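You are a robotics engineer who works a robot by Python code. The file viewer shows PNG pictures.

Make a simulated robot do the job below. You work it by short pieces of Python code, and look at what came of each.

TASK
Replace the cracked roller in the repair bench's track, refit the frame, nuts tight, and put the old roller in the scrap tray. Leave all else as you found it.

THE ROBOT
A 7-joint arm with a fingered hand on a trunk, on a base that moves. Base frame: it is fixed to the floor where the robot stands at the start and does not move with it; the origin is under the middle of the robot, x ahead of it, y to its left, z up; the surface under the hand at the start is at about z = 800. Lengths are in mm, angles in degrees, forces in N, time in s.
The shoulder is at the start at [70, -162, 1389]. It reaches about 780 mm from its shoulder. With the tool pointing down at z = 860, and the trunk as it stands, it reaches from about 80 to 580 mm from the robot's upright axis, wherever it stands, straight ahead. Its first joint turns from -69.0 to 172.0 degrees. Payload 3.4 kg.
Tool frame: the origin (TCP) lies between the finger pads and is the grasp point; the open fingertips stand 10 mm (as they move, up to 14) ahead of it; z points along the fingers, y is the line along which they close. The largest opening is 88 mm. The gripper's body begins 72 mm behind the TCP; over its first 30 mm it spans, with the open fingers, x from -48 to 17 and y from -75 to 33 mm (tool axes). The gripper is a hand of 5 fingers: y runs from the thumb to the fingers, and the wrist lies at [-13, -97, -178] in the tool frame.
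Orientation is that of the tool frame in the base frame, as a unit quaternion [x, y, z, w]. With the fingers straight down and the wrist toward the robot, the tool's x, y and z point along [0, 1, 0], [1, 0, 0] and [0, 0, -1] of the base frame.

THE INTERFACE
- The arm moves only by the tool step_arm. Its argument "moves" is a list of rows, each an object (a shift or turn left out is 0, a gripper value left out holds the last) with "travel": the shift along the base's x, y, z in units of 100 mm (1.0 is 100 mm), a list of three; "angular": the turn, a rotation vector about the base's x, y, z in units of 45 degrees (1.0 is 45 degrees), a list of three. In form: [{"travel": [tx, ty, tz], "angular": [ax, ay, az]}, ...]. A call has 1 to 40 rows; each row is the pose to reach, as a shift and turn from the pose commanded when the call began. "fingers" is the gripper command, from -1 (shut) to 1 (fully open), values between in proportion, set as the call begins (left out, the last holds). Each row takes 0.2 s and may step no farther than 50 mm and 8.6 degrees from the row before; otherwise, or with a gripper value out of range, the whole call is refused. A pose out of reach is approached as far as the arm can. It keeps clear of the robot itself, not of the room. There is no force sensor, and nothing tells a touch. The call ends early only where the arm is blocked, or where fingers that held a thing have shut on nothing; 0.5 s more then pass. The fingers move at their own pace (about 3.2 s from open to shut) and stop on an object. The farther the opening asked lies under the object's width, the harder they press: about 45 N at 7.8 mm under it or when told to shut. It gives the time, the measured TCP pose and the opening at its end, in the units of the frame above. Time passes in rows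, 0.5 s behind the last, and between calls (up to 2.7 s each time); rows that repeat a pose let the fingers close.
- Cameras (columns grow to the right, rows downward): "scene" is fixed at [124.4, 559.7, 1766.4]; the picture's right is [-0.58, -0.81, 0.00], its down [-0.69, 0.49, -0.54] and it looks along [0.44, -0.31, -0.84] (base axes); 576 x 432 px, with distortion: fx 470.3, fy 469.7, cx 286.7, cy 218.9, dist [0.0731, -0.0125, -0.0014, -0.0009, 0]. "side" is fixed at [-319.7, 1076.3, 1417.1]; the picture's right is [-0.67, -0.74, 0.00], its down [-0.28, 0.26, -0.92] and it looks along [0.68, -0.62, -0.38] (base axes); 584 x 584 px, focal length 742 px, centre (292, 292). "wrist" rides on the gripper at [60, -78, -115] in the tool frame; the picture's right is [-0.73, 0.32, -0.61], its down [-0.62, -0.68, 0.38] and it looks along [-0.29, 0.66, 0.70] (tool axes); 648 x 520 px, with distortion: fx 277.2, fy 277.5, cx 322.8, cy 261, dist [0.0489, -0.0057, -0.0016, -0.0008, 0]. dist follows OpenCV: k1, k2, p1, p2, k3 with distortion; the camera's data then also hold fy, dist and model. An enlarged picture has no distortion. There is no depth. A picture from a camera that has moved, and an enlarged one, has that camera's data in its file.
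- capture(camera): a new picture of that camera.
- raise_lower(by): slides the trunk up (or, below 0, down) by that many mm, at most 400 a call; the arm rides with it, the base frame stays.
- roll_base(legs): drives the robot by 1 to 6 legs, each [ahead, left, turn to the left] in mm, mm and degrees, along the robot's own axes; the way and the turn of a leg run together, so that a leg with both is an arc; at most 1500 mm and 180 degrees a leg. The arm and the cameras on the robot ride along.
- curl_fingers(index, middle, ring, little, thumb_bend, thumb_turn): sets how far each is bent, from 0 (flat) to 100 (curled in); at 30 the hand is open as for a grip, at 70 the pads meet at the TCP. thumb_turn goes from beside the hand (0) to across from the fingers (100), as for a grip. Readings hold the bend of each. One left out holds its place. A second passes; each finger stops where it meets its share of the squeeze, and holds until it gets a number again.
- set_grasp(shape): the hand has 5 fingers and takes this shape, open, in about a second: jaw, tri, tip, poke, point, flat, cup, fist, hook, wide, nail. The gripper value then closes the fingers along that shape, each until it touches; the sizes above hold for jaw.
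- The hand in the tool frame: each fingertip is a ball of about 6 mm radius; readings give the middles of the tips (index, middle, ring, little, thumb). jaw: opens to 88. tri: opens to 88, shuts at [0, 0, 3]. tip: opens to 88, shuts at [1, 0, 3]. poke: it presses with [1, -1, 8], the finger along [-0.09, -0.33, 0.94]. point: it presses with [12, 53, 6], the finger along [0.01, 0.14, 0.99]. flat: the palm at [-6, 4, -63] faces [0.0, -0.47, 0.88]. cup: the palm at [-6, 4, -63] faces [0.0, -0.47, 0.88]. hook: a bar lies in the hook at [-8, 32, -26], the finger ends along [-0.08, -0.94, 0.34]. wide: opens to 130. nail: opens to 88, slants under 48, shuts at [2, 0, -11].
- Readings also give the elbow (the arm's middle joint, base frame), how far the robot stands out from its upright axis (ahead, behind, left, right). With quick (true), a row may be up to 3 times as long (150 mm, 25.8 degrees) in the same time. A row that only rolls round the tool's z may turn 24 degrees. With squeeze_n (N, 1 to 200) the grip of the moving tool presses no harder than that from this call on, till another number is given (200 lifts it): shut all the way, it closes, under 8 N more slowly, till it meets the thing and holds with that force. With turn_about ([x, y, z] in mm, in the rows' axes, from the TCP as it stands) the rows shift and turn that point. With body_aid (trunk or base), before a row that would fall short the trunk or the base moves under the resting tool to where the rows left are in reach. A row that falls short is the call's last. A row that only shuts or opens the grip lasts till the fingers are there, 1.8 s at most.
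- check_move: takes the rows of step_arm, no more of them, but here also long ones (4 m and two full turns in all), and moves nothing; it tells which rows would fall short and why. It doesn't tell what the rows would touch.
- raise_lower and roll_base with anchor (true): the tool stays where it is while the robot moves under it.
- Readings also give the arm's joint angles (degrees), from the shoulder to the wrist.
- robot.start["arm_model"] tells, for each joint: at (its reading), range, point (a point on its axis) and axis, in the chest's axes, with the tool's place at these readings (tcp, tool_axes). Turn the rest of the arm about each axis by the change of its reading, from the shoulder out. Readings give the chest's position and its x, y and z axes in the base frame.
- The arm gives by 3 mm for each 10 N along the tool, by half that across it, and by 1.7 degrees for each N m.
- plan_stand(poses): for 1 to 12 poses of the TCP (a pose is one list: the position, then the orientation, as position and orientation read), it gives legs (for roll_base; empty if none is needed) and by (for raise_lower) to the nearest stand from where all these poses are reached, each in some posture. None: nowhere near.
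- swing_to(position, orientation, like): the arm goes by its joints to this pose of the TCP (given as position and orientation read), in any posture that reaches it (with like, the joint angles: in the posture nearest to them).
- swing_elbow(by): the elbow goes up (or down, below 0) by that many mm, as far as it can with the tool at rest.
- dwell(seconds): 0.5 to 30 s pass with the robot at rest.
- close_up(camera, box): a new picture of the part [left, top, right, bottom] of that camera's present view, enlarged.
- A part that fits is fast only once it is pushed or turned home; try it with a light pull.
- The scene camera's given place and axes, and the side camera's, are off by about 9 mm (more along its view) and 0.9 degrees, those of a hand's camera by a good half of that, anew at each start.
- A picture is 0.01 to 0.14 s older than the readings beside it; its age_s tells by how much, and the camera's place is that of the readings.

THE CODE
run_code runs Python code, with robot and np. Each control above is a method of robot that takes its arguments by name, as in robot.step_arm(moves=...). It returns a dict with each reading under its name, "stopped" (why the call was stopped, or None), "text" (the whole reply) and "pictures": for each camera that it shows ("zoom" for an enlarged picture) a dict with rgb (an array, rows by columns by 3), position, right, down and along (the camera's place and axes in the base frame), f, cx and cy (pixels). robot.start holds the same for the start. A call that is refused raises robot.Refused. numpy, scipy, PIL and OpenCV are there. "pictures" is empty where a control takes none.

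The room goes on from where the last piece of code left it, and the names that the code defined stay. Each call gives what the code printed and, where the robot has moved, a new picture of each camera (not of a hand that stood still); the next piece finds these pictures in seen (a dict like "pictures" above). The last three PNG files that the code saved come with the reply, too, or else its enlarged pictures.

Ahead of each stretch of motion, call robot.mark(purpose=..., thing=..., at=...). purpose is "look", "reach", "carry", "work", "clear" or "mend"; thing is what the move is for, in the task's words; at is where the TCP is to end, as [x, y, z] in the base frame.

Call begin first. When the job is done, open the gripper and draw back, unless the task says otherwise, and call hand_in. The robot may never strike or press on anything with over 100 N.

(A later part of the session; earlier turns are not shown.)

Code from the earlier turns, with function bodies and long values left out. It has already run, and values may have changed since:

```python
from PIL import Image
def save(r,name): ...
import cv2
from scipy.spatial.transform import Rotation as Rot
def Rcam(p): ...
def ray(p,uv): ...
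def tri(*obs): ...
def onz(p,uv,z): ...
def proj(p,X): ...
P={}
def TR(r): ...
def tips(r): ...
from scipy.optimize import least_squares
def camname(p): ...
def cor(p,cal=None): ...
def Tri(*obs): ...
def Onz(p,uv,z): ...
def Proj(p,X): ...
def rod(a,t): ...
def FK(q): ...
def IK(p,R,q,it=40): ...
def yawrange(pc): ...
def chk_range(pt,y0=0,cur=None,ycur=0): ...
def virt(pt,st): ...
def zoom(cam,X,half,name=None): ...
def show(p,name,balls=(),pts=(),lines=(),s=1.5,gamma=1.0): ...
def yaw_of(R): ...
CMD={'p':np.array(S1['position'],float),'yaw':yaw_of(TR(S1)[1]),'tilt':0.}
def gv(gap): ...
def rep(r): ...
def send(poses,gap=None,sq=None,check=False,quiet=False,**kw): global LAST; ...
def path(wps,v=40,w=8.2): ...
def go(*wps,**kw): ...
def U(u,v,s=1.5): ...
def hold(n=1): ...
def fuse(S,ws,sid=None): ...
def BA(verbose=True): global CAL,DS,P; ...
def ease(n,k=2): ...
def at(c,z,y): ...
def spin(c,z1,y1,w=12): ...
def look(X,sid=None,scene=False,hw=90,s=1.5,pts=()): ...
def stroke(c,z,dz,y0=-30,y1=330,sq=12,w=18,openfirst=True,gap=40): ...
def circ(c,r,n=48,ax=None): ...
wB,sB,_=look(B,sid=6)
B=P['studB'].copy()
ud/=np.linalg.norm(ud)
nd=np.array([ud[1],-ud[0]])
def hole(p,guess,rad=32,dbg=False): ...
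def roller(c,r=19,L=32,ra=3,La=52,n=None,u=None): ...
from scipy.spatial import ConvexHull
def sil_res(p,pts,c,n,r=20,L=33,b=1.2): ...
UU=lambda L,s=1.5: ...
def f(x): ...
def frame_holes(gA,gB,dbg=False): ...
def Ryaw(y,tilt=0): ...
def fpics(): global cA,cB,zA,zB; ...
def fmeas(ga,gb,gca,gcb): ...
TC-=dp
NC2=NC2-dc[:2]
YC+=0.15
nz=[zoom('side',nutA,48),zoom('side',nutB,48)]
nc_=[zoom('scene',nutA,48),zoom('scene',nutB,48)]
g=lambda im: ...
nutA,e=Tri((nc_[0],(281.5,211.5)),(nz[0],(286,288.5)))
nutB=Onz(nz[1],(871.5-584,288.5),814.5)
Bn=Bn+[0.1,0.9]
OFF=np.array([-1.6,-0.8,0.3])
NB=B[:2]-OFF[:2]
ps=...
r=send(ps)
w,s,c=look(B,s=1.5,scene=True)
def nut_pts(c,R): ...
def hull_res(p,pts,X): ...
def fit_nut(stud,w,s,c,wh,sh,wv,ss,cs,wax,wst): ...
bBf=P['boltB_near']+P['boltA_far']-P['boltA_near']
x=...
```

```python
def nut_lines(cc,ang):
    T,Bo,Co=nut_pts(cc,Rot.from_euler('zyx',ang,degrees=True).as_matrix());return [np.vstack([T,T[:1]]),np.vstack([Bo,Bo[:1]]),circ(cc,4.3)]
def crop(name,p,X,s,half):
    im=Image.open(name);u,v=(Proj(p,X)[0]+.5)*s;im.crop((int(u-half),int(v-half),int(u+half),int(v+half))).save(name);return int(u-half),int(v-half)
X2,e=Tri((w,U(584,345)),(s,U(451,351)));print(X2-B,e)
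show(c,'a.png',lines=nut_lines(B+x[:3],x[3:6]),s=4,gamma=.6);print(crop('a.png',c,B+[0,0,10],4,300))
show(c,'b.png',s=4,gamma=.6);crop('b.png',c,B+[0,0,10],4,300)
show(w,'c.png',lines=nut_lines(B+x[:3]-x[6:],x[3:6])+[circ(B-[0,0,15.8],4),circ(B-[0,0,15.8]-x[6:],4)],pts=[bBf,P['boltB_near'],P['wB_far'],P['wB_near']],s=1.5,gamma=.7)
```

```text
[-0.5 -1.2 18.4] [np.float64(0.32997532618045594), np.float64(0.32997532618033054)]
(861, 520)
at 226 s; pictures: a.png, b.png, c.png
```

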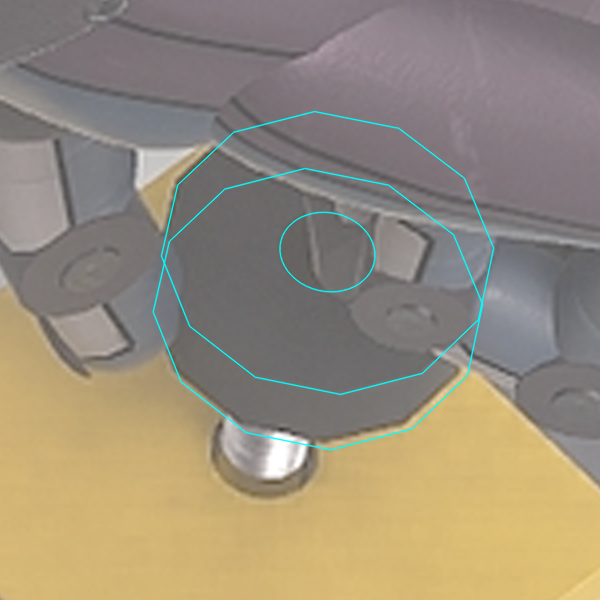

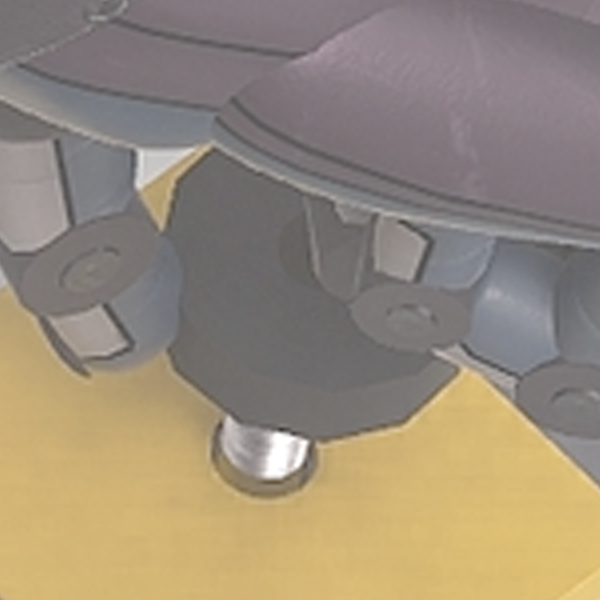

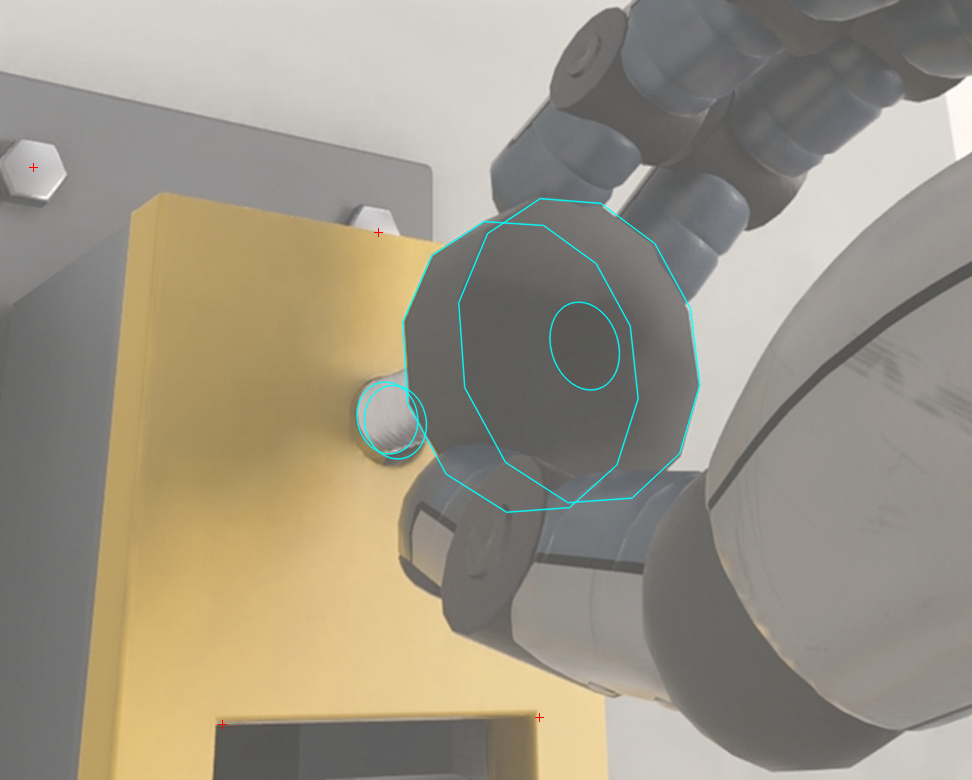

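```python
NUTD=[14.6,10.]
def nut_pts(c,R,d=None):
    d=NUTD if d is None else d
    t=np.radians(np.arange(12)*30);ring=np.c_[np.cos(t),np.sin(t),0*t]
    return c+(ring*d[0])@R.T,c+(ring*d[0]-[0,0,d[1]])@R.T,c+(circ([0,0,-14],8))@R.T
def fit_nut(stud,w,s,c,wh,sh,wv,ss,cs,wax,wst):
    def f(x):
        cc=stud+x[:3];R=Rot.from_euler('zyx',x[3:6],degrees=True).as_matrix();dw=x[6:9]
        T,Bo,Co=nut_pts(cc,R,x[9:11]);V=Proj(w,np.vstack([T,Bo])-dw)
        rv=[(V[np.argmin(np.linalg.norm(V-v,axis=1))]-v)*.15 for v in wv]
        a,b=Proj(w,np.array([stud,stud-[0,0,16]])-dw);n=np.array([a[1]-b[1],b[0]-a[0]]);n/=np.linalg.norm(n)
        al=np.vstack([T,Bo,Co])
        return np.r_[(Proj(w,cc-dw)[0]-wh)*.3,(Proj(s,cc)[0]-sh)*.8,np.ravel(rv),hull_res(s,ss,al),hull_res(c,cs,al) if len(cs) else [],(wax-a)@n*.3,np.ravel([(Proj(w,X-dw)[0]-uv)*.2 for X,uv in wst]),dw*.4]
    o=min([least_squares(f,[0,0,18,a0,0,0,0,0,0,14.6,10],loss='soft_l1',f_scale=.3) for a0 in (0,10,20)],key=lambda o:o.cost)
    R=Rot.from_euler('zyx',o.x[3:6],degrees=True).as_matrix();bot=o.x[:3]+R@[0,0,-14]
    print('top',o.x[:3],'angles',o.x[3:6],'dw',o.x[6:9],'size',o.x[9:],'bottom',bot,'rms %.2f'%np.sqrt(np.mean(o.fun**2)));return o.x,bot
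cs=UU(np.array([(176,181),(185,380),(240,425),(322,441),(406,421),(461,367)])+[861,520],4)
x,bot=fit_nut(B,w,s,c,U(584,345),U(451,351),UU([(540,197),(602,209),(652,247),(686,308),(699,385),(684,457),(466,385),(458,307),(433,254),(404,322),(410,402)]),UU([(447,431),(445,322),(400,326),(415,423),(480,425),(515,411)]),cs,UU([(386.5,413.5),(417,404.5)]),[(bBf,U(33,169))])
show(s,'a.png',lines=nut_lines(B+x[:3],x[3:6]),s=4,gamma=.6);print(crop('a.png',s,B+[0,0,10],4,400))
show(s,'b.png',s=4,gamma=.6);print(crop('b.png',s,B+[0,0,10],4,400))
```

```text
top [-1.2 -0.5 19.1] angles [23.2 -1.1 -1. ] dw [-0.1  0.8  1.8] size [14.9  9.2] bottom [-1.  -0.7  5.1] rms 0.29
(779, 645)
(779, 645)
at 226 s; pictures: a.png, b.png
```

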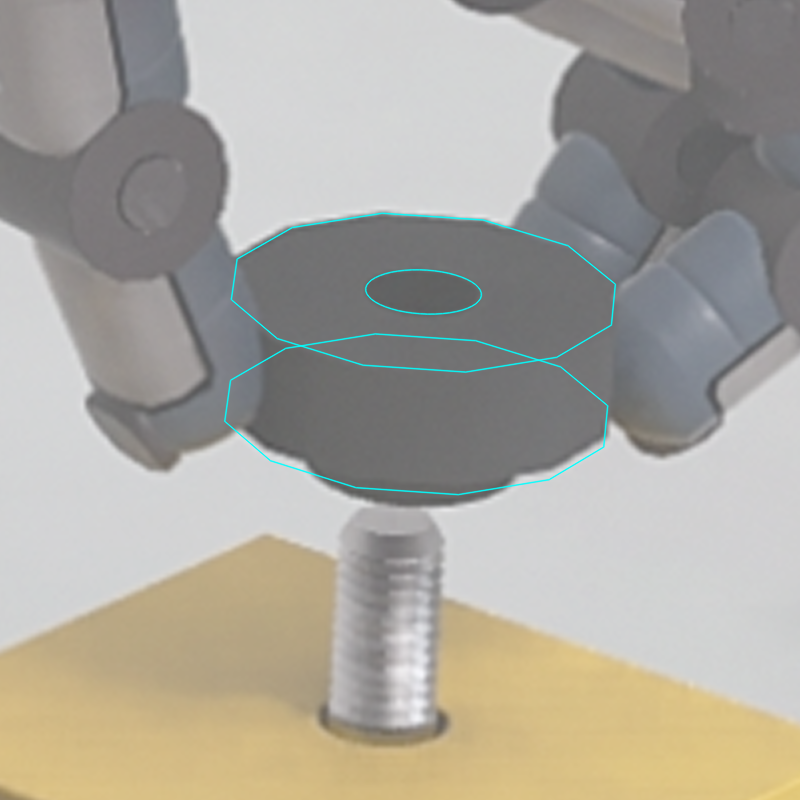

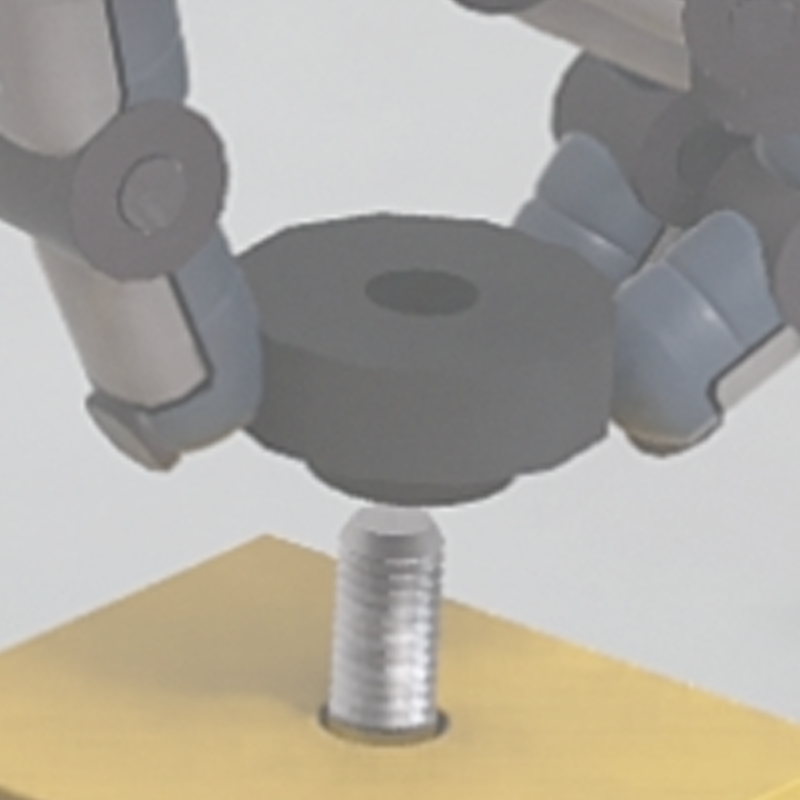

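```python
NB=NB+[0.8,1.0]
r=go((at(NB,888.5,245),245,2),(at(NB,882.5,245),245,2))
w,s,_=look(B,s=1.2)
show(s,'b.png',pts=[B+[0,0,10.8]],s=4,gamma=.6);print(crop('b.png',s,B+[0,0,5],4,400))
```

```text
t 227.1 p [489.  105.3 882. ] dp [-1.6 -1.5 -0.5] yaw 245.0 dR [ 0.1 -0.1  0. ] gap 22.1 stop None
fused [488.9 105.1 882.1] -CMD [-1.7 -1.8 -0.4] tips [[6.8, 16.3, 2.5], [-7.3, 16.7, 2.9], [0.5, -17.7, 2.1]]
(776, 706)
at 227 s; pictures: scene, wrist, side, a.png, b.png
```

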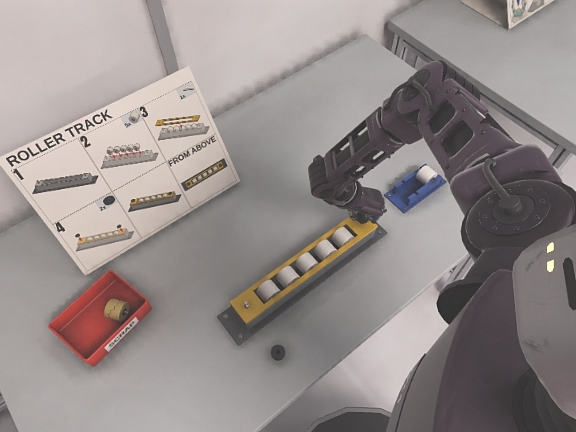

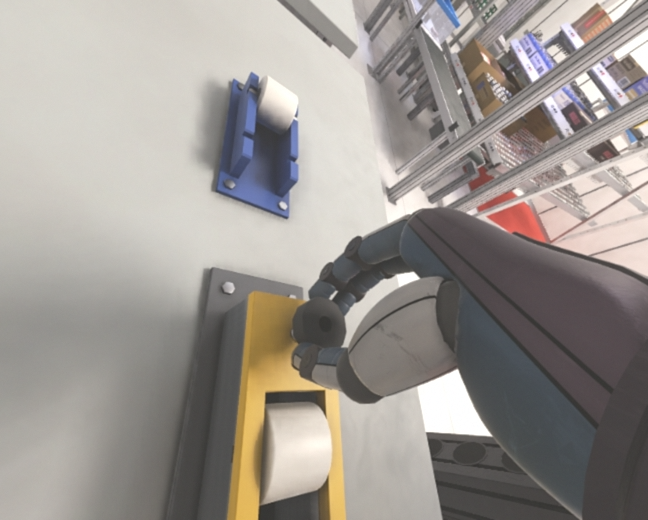

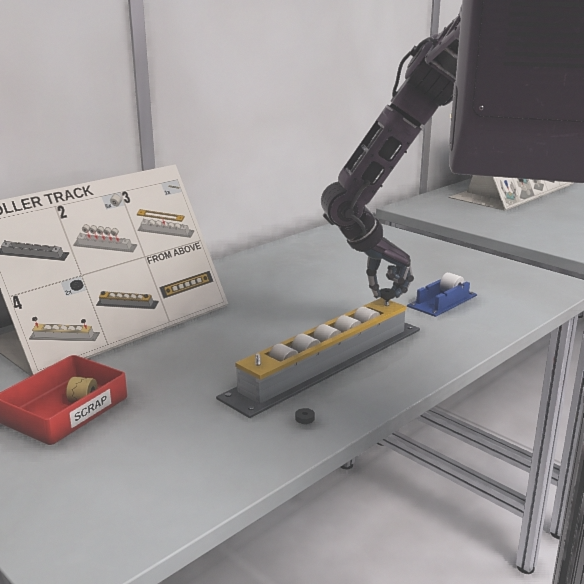

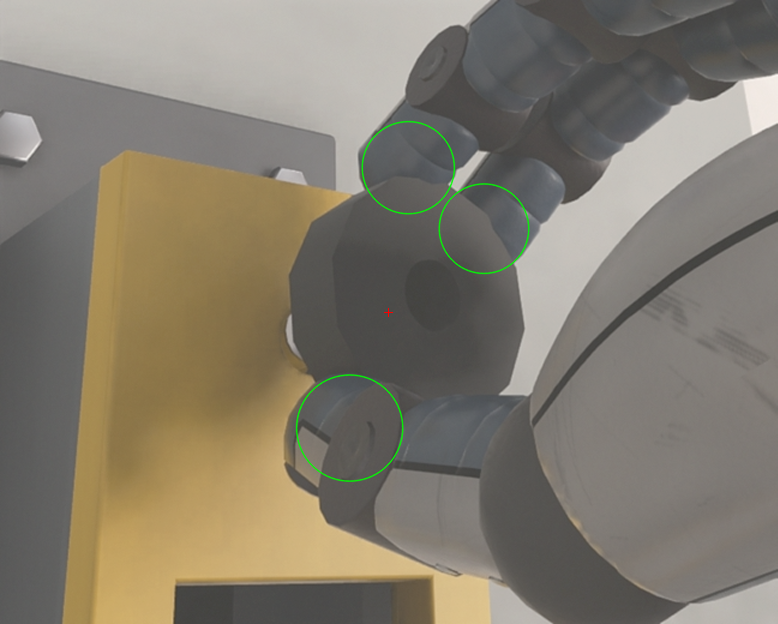

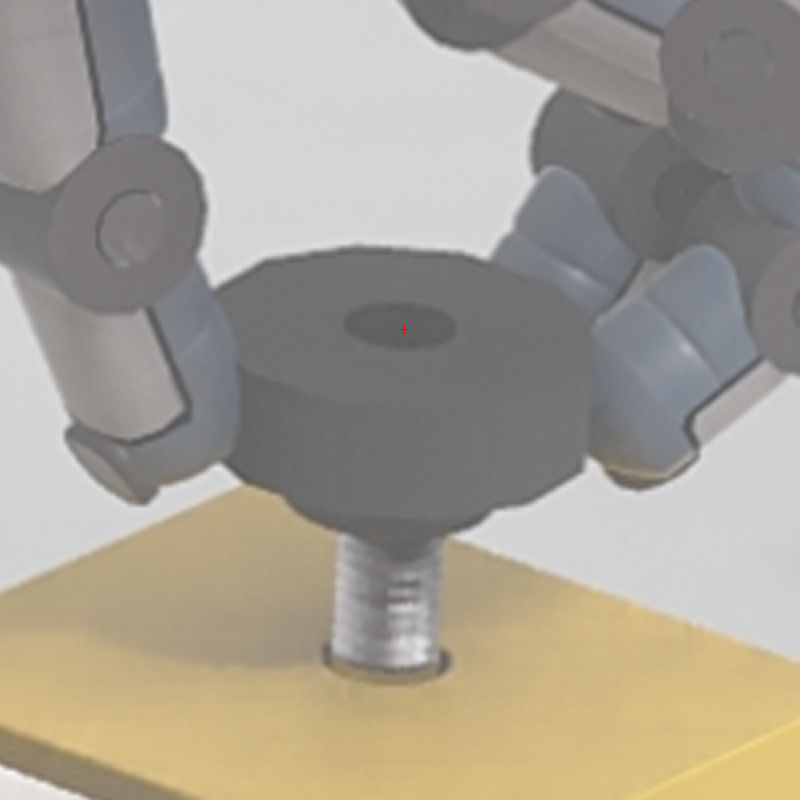

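```python
r=go((at(NB,873.6,245),245,2.5))
sz=zoom('side',B,48);show(sz,'c.png',pts=[B+[0,0,2.8]],s=4,gamma=.6);crop('c.png',sz,B,4,300)
robot.mark(purpose='work',thing='right nut: screw on',at=[*NB,870])
NB=np.array([489.8,106.7]);GX=np.array([-0.7,0,0])
r=send(spin(NB,872.3,-95,w=16));print(r['fingertips'])
w,s,_=look(B,s=1.5)
show(s,'b.png',pts=[B+[0,0,1.6]],s=4,gamma=.6);print(crop('b.png',s,B,4,300))
```

```text
t 228.4 p [488.4 105.3 875.4] dp [-2.2 -1.5  1.8] yaw 245.0 dR [-0.  -0.1  0. ] gap 22.5 stop None
t 234.0 p [488.3 106.  873.5] dp [-2.2 -0.6  1.2] yaw -95.0 dR [ 0.2 -0.  -0.4] gap 21.9 stop None
[[6.8, 16.2, 2.8], [-7.3, 16.9, 2.4], [-21.1, -2.8, -55.2], [-31.2, -5.4, -59.0], [2.1, -16.6, 2.7]]
fused [489.  105.6 873.5] -CMD [-1.5 -1.   1.2] tips [[6.8, 16.2, 2.8], [-7.3, 16.9, 2.4], [2.1, -16.6, 2.7]]
(873, 867)
at 234 s; pictures: scene, wrist, side, c.png, a.png, b.png
```

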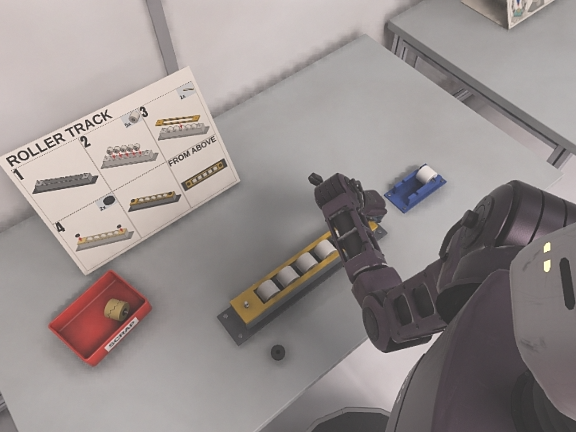

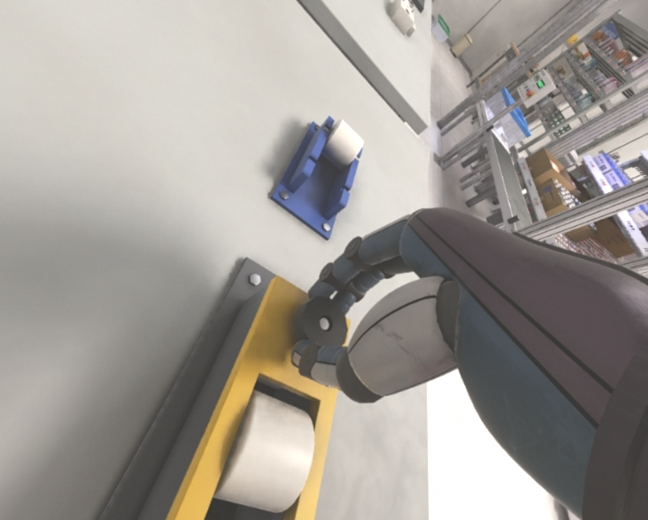

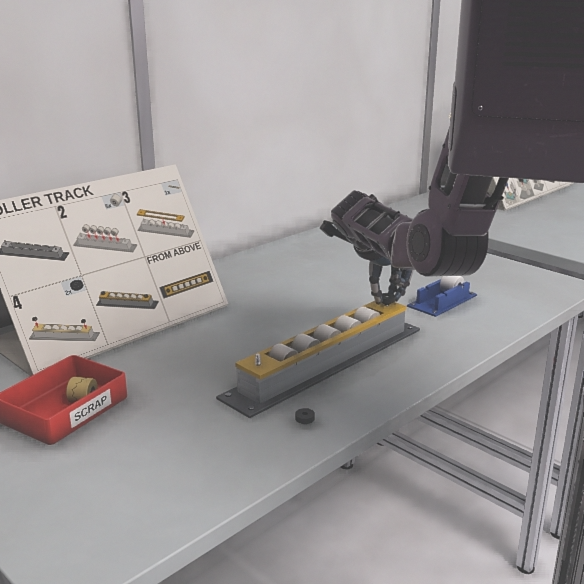

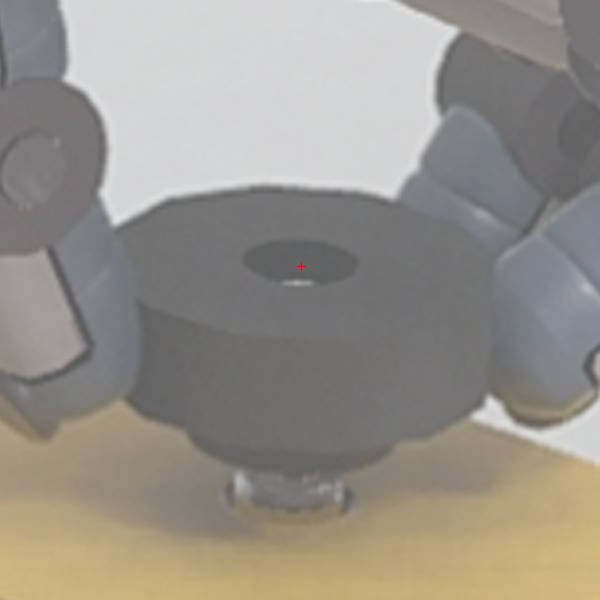

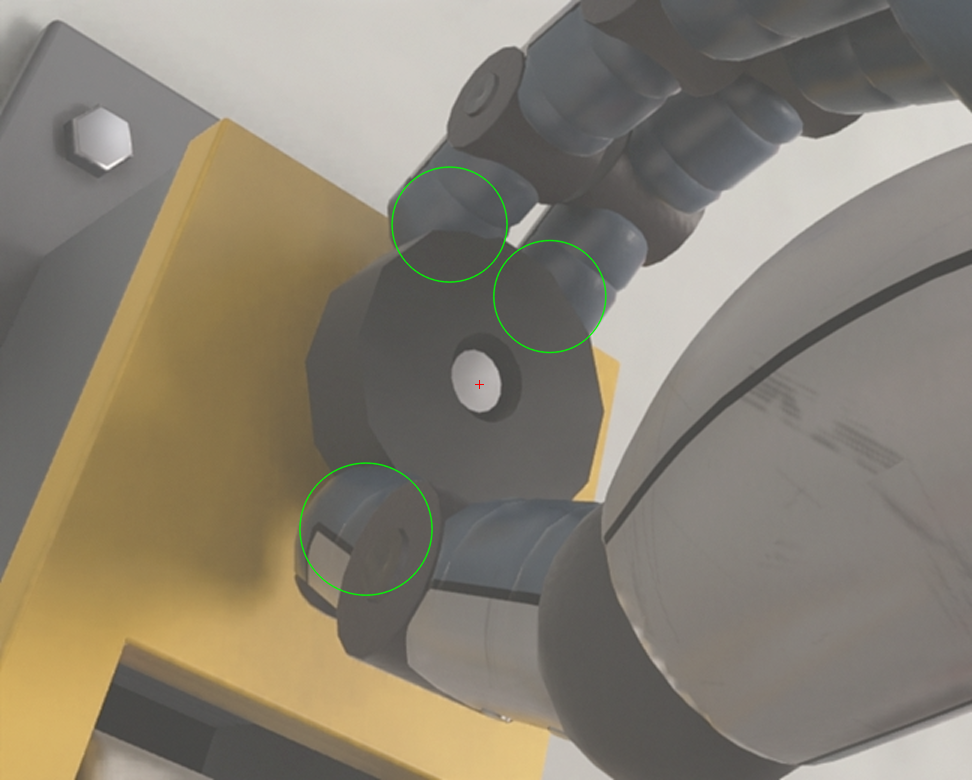

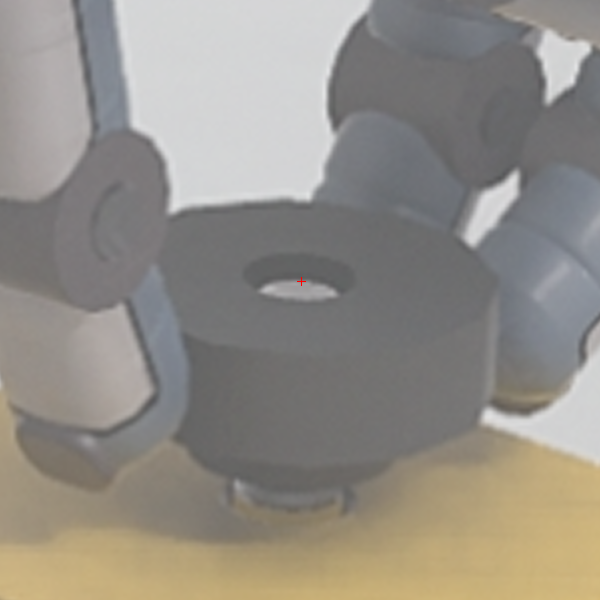

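```python
stroke(NB,874.0,-1.4,y0=285,y1=-110)
stroke(NB,872.6,-1.4,y0=285,y1=-110)
w,s,_=look(B,s=1.5)
show(s,'b.png',pts=[B],s=4,gamma=.6);print(crop('b.png',s,B,4,300))
```

```text
t 242.2 p [488.7 105.  875.8] dp [-1.8 -1.9  1.8] yaw 285.0 dR [-0.2 -0.  -0.1] gap 23.4 stop None
t 247.9 p [487.9 105.2 873.5] dp [-2.6 -1.3  0.9] yaw -110.0 dR [ 0.3  0.2 -0. ] gap 22.9 stop None
rise -2.3 [[7.5, 16.9, 2.6], [-6.6, 16.6, 3.0], [0.0, -18.4, 1.4]]
t 255.8 p [489.2 106.  873.1] dp [-1.3 -0.9  0.5] yaw 285.0 dR [-0.1 -0.1 -0.1] gap 22.1 stop None
t 261.6 p [489.5 105.6 871. ] dp [-1.  -0.9 -0.2] yaw -110.0 dR [-0.1 -0.1 -0.3] gap 20.4 stop None
rise -2.1 [[7.8, 15.3, 2.9], [-7.4, 16.8, 3.1], [0.9, -17.4, 2.0]]
fused [489.4 105.  870.3] -CMD [-1.1 -1.5 -0.9] tips [[7.8, 15.3, 2.9], [-7.4, 16.8, 3.1], [0.9, -17.4, 2.0]]
(873, 867)
at 262 s; pictures: scene, wrist, side, a.png, b.png
```

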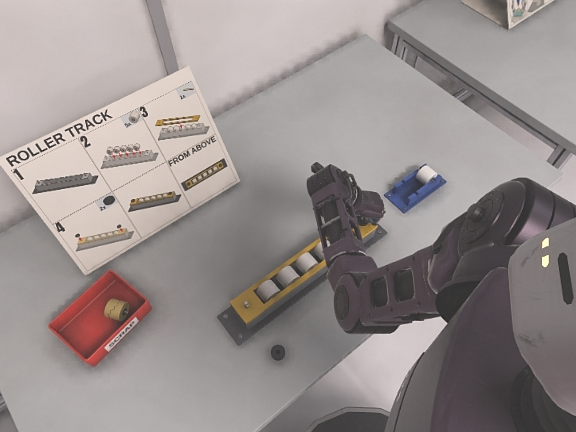

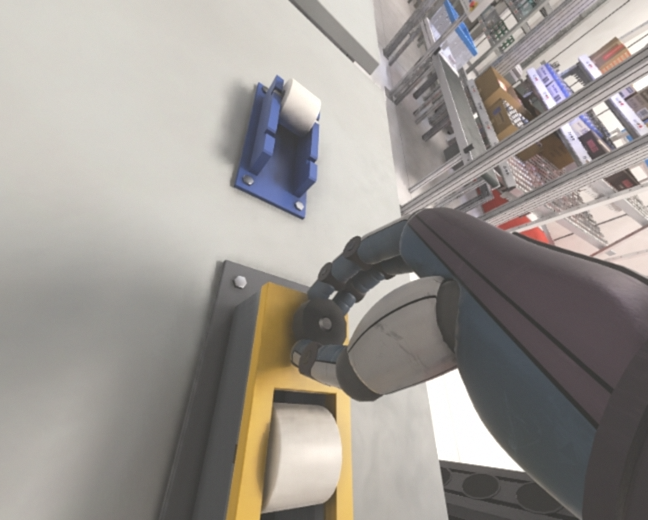

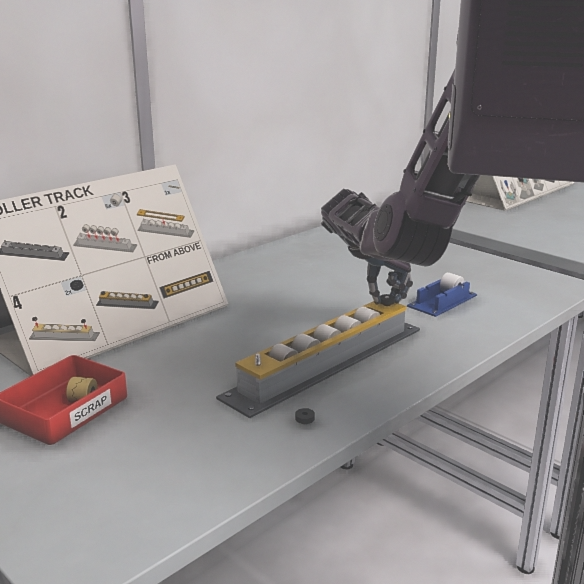

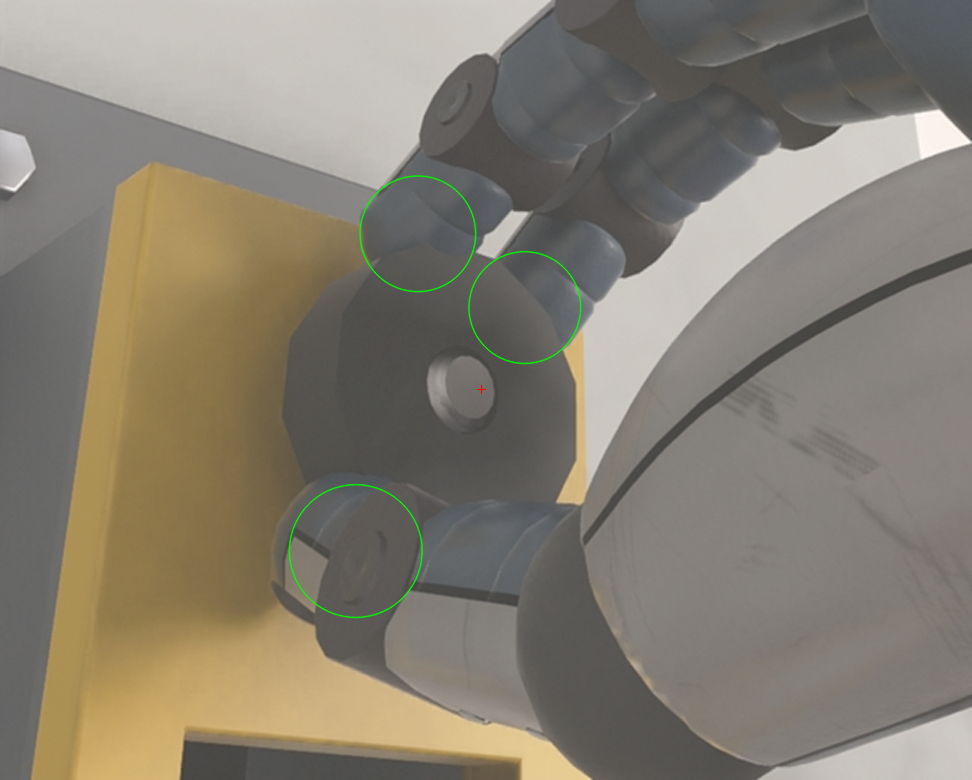

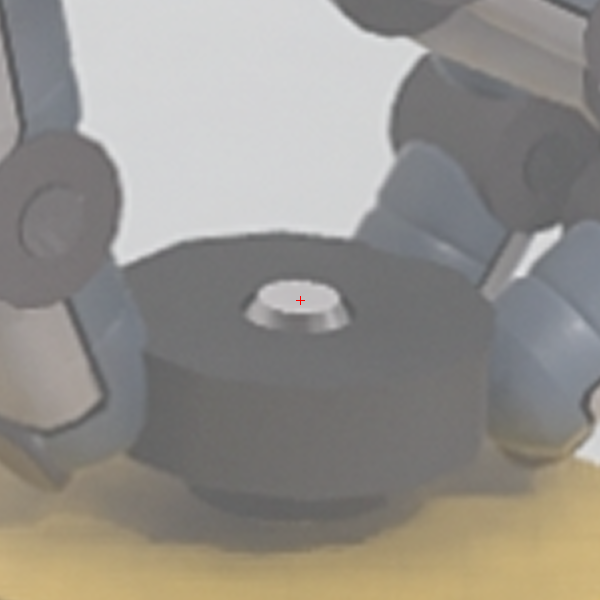

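```python
NUTD=[15.0,9.1]
def nut_angle(w,stud,dz,name=None):
    im=cv2.GaussianBlur(np.asarray(w['rgb']).astype(float),(0,0),0.7);y=im[:,:,0]-im[:,:,2]
    m=(y>28).astype(np.uint8);cs,_=cv2.findContours(m,cv2.RETR_LIST,cv2.CHAIN_APPROX_NONE);pts=np.vstack([c[:,0] for c in cs]).astype(float)
    def model(x): 
        T,Bo,_=nut_pts(stud+[x[0],x[1],dz],Rot.from_euler('z',x[2],degrees=True).as_matrix());return np.vstack([T,Bo])
    d=hull_res(w,pts,model([0,0,0]));u0=Proj(w,stud)[0];pts=pts[(np.abs(d)<2.5)&(pts[:,0]<u0[0]-40)]
    os_=[least_squares(lambda x:np.r_[hull_res(w,pts,model(x)),x[:2]*.1],[0,0,a],loss='cauchy',f_scale=.12,x_scale=[1,1,5]) for a in (0,6,12,18,24)]
    o=min(os_,key=lambda o:o.cost);a=o.x[2]%30
    print('nut angle %.1f  in hand %.1f'%(a,(a-CMD['yaw'])%30),'shift',o.x[:2],'n',len(pts),'inl',int((np.abs(o.fun)<.15).sum()))
    if name: show(w,name,lines=nut_lines(stud+[o.x[0],o.x[1],dz],[a,0,0]),s=1.3,gamma=.7)
    return a
nut_angle(w,B,-1)
send(hold(1),gap=40,quiet=True);send(spin(NB,871.0,290,w=22),quiet=True)
r=send(hold(3),gap=0,sq=14);w,s,_=look(B);nut_angle(w,B,-1,'c.png')
r=send(spin(NB,870.0,15,w=16))
w,s,_=look(B);nut_angle(w,B,-2,'a.png')
show(s,'b.png',pts=[B],s=4,gamma=.6);print(crop('b.png',s,B,4,300))
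```

```text
nut angle 14.3  in hand 4.3 shift [1.4 0.3] n 180 inl 149
t 270.0 p [489.4 106.  872. ] dp [-1.1 -0.9  1. ] yaw 290.0 dR [-0.   0.1  0.1] gap 21.1 stop None
fused [489.5 105.7 872. ] -CMD [-1.  -1.2  1. ] tips [[8.4, 16.1, 2.8], [-7.4, 17.1, 2.9], [1.3, -16.1, 2.0]]
nut angle 16.0  in hand 26.0 shift [ 0.9 -0.6] n 191 inl 114
t 274.7 p [488.  105.7 870.6] dp [-1.6 -1.7  0.6] yaw 15.0 dR [ 0.   0.3 -0.1] gap 18.7 stop None
fused [487.8 105.5 870.4] -CMD [-1.9 -1.8  0.4] tips [[7.3, 14.9, 3.7], [-5.5, 17.1, 4.1], [-0.1, -16.8, 1.8]]
nut angle 14.5  in hand 29.5 shift [ 0.2 -0.8] n 246 inl 148
(873, 867)
at 275 s; pictures: scene, wrist, side, c.png, a.png, b.png
```

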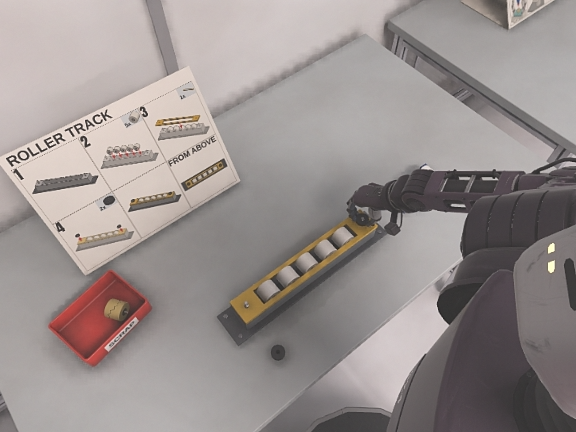

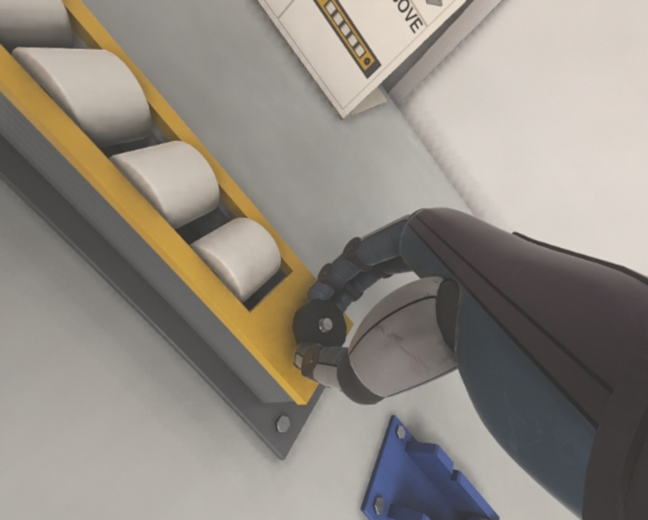

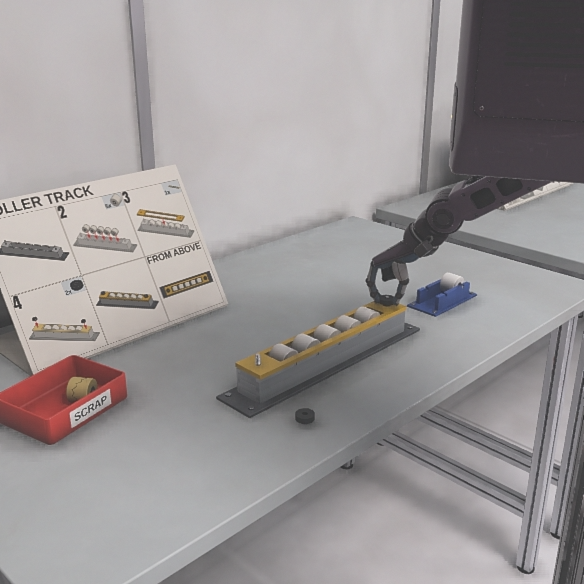

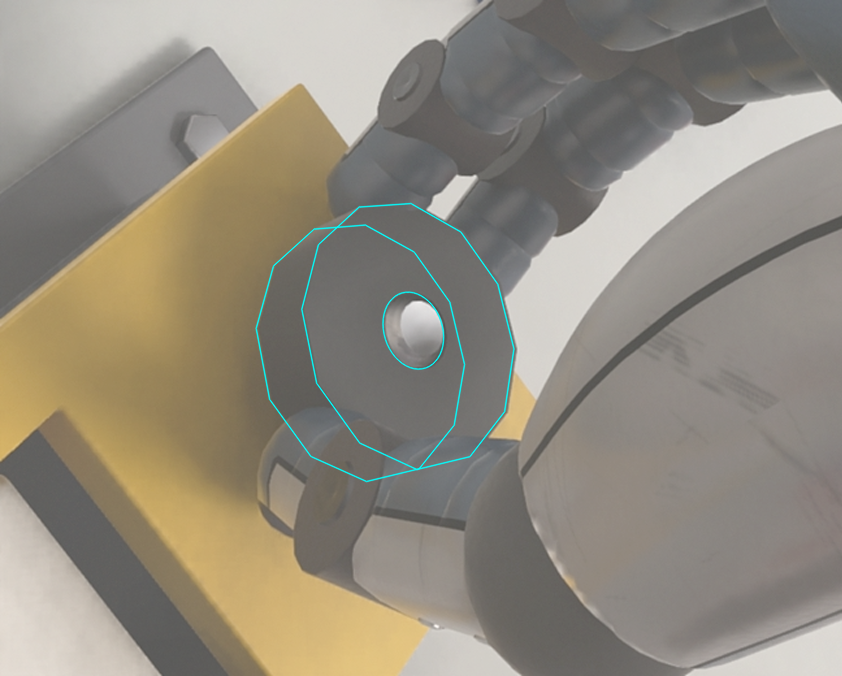

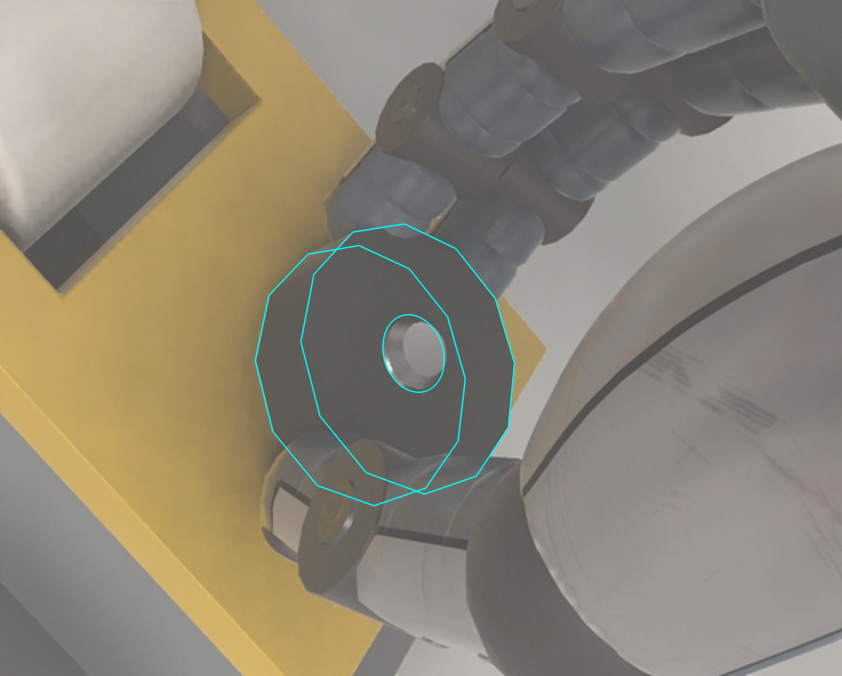

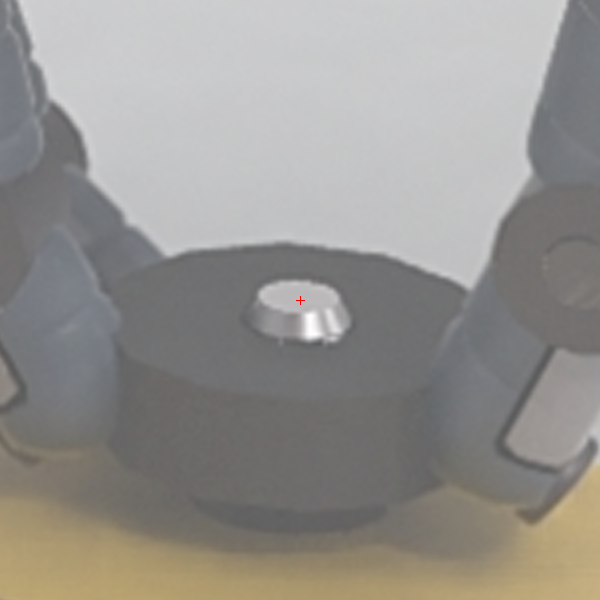

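```python
robot.mark(purpose='work',thing='right nut: tighten',at=[*NB,870])
print('original');nut_angle(wB,B,-2)
r=send(spin(NB,869.8,-35,w=8),gap=0,sq=30)
w,s,_=look(B);nut_angle(w,B,-2,'a.png')
show(s,'b.png',pts=[B],s=4,gamma=.6);crop('b.png',s,B,4,300)
show(sB,'c.png',pts=[B],s=4,gamma=.6);crop('c.png',sB,B,4,300)
```

```text
original
nut angle 1.8  in hand 16.8 shift [-0.4 -0.1] n 252 inl 197
t 277.0 p [490.3 106.9 870.8] dp [ 0.1 -0.4  1. ] yaw -35.0 dR [ 0.1 -0.1 -0.1] gap 15.9 stop None
fused [489.6 107.  870.8] -CMD [-0.6 -0.3  1. ] tips [[3.9, 15.4, 3.7], [-6.8, 16.4, 4.2], [-0.1, -16.8, 1.8]]
nut angle 16.1  in hand 21.1 shift [-0.2 -0.3] n 204 inl 105
at 277 s; pictures: scene, wrist, side, a.png, b.png, c.png
```

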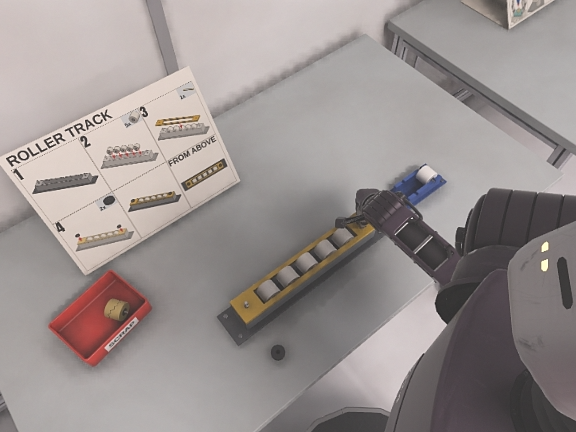

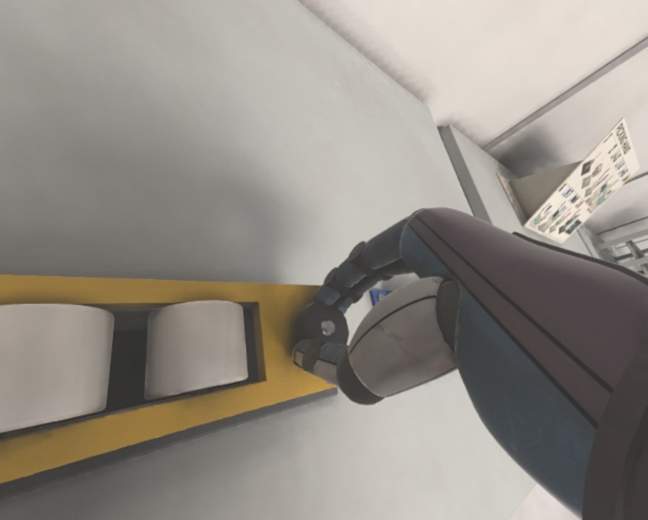

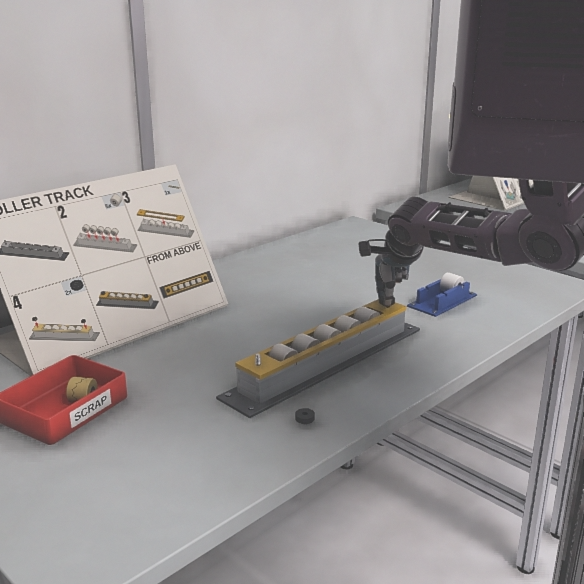

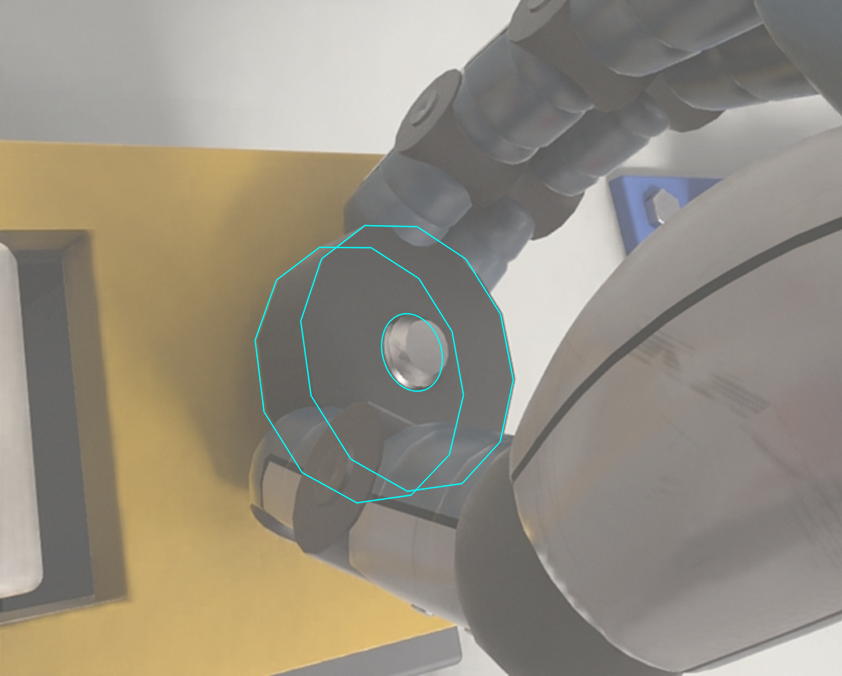

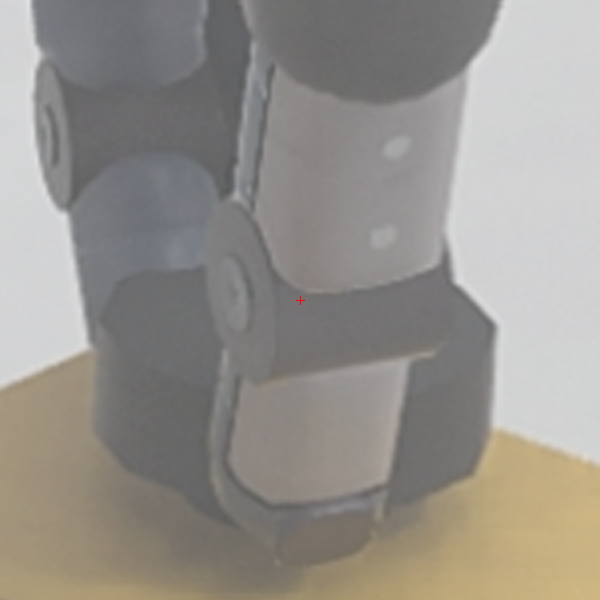

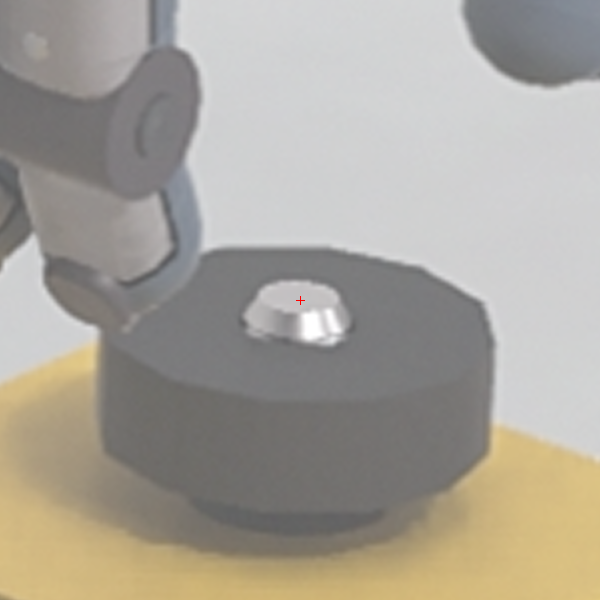

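```python
r=send(spin(NB,869.8,-55,w=8))
w,s,_=look(B);nut_angle(w,B,-2,'a.png')
show(s,'b.png',pts=[B],s=4,gamma=.6);crop('b.png',s,B,4,300)
```

```text
t 278.5 p [491.3 107.7 870.5] dp [0.9 0.6 0.7] yaw -55.0 dR [-0.1 -0.4  0. ] gap 15.9 stop None
fused [491.4 107.6 870.3] -CMD [1.  0.5 0.5] tips [[3.4, 14.9, 3.0], [-7.7, 15.3, 3.5], [-0.9, -17.3, 1.1]]
nut angle 0.2  in hand 25.2 shift [0.2 0.7] n 179 inl 93
at 279 s; pictures: scene, wrist, side, a.png, b.png
```

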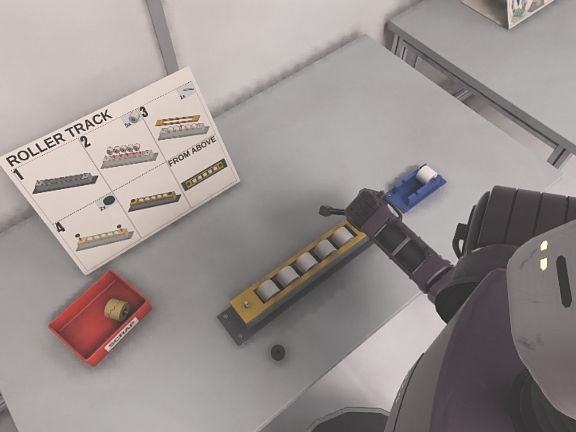

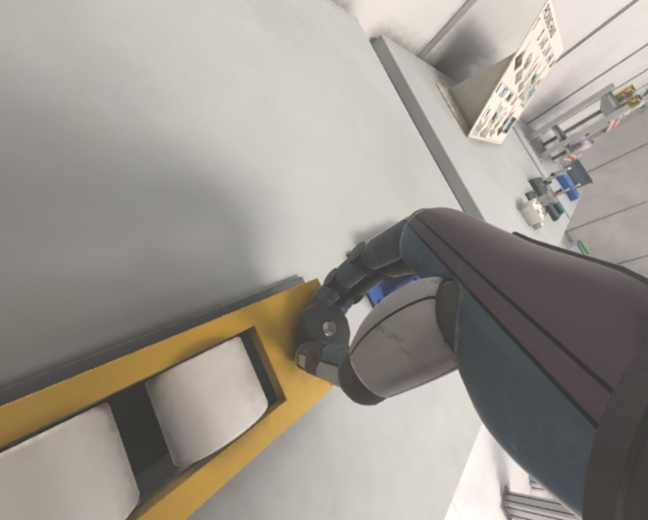

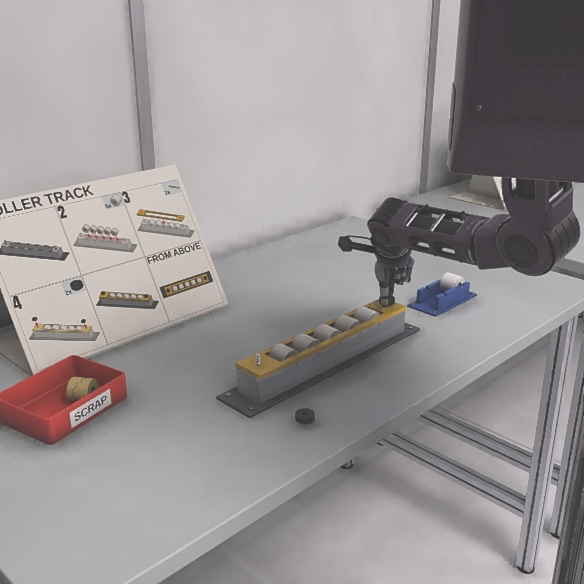

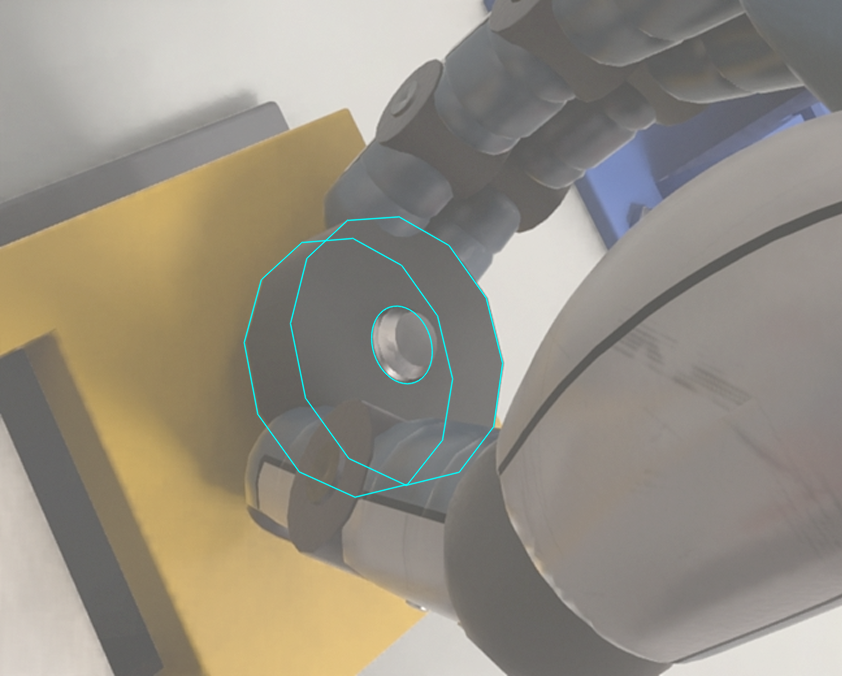

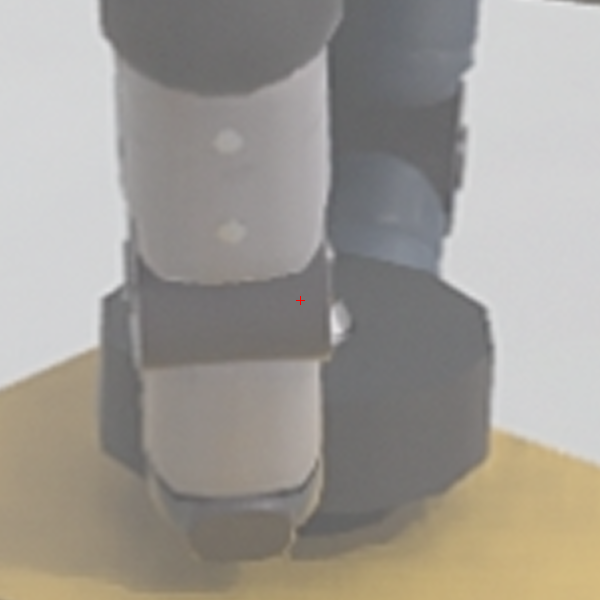

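```python
r=send(spin(NB,869.7,-77,w=8))
w,s,_=look(B);nut_angle(w,B,-2,'a.png')
show(s,'b.png',pts=[B],s=4,gamma=.6);crop('b.png',s,B,4,300)
```

```text
t 279.8 p [491.6 107.7 870.6] dp [1.1 0.8 0.9] yaw -77.0 dR [ 0.2 -0.3  0.4] gap 14.4 stop None
fused [491.9 107.6 870.7] -CMD [1.4 0.7 1. ] tips [[7.2, 12.9, 2.9], [-6.0, 17.0, 4.8], [-6.0, -16.4, 2.3]]
nut angle 20.9  in hand 7.9 shift [0.1 0.6] n 166 inl 107
at 280 s; pictures: scene, wrist, side, a.png, b.png
```

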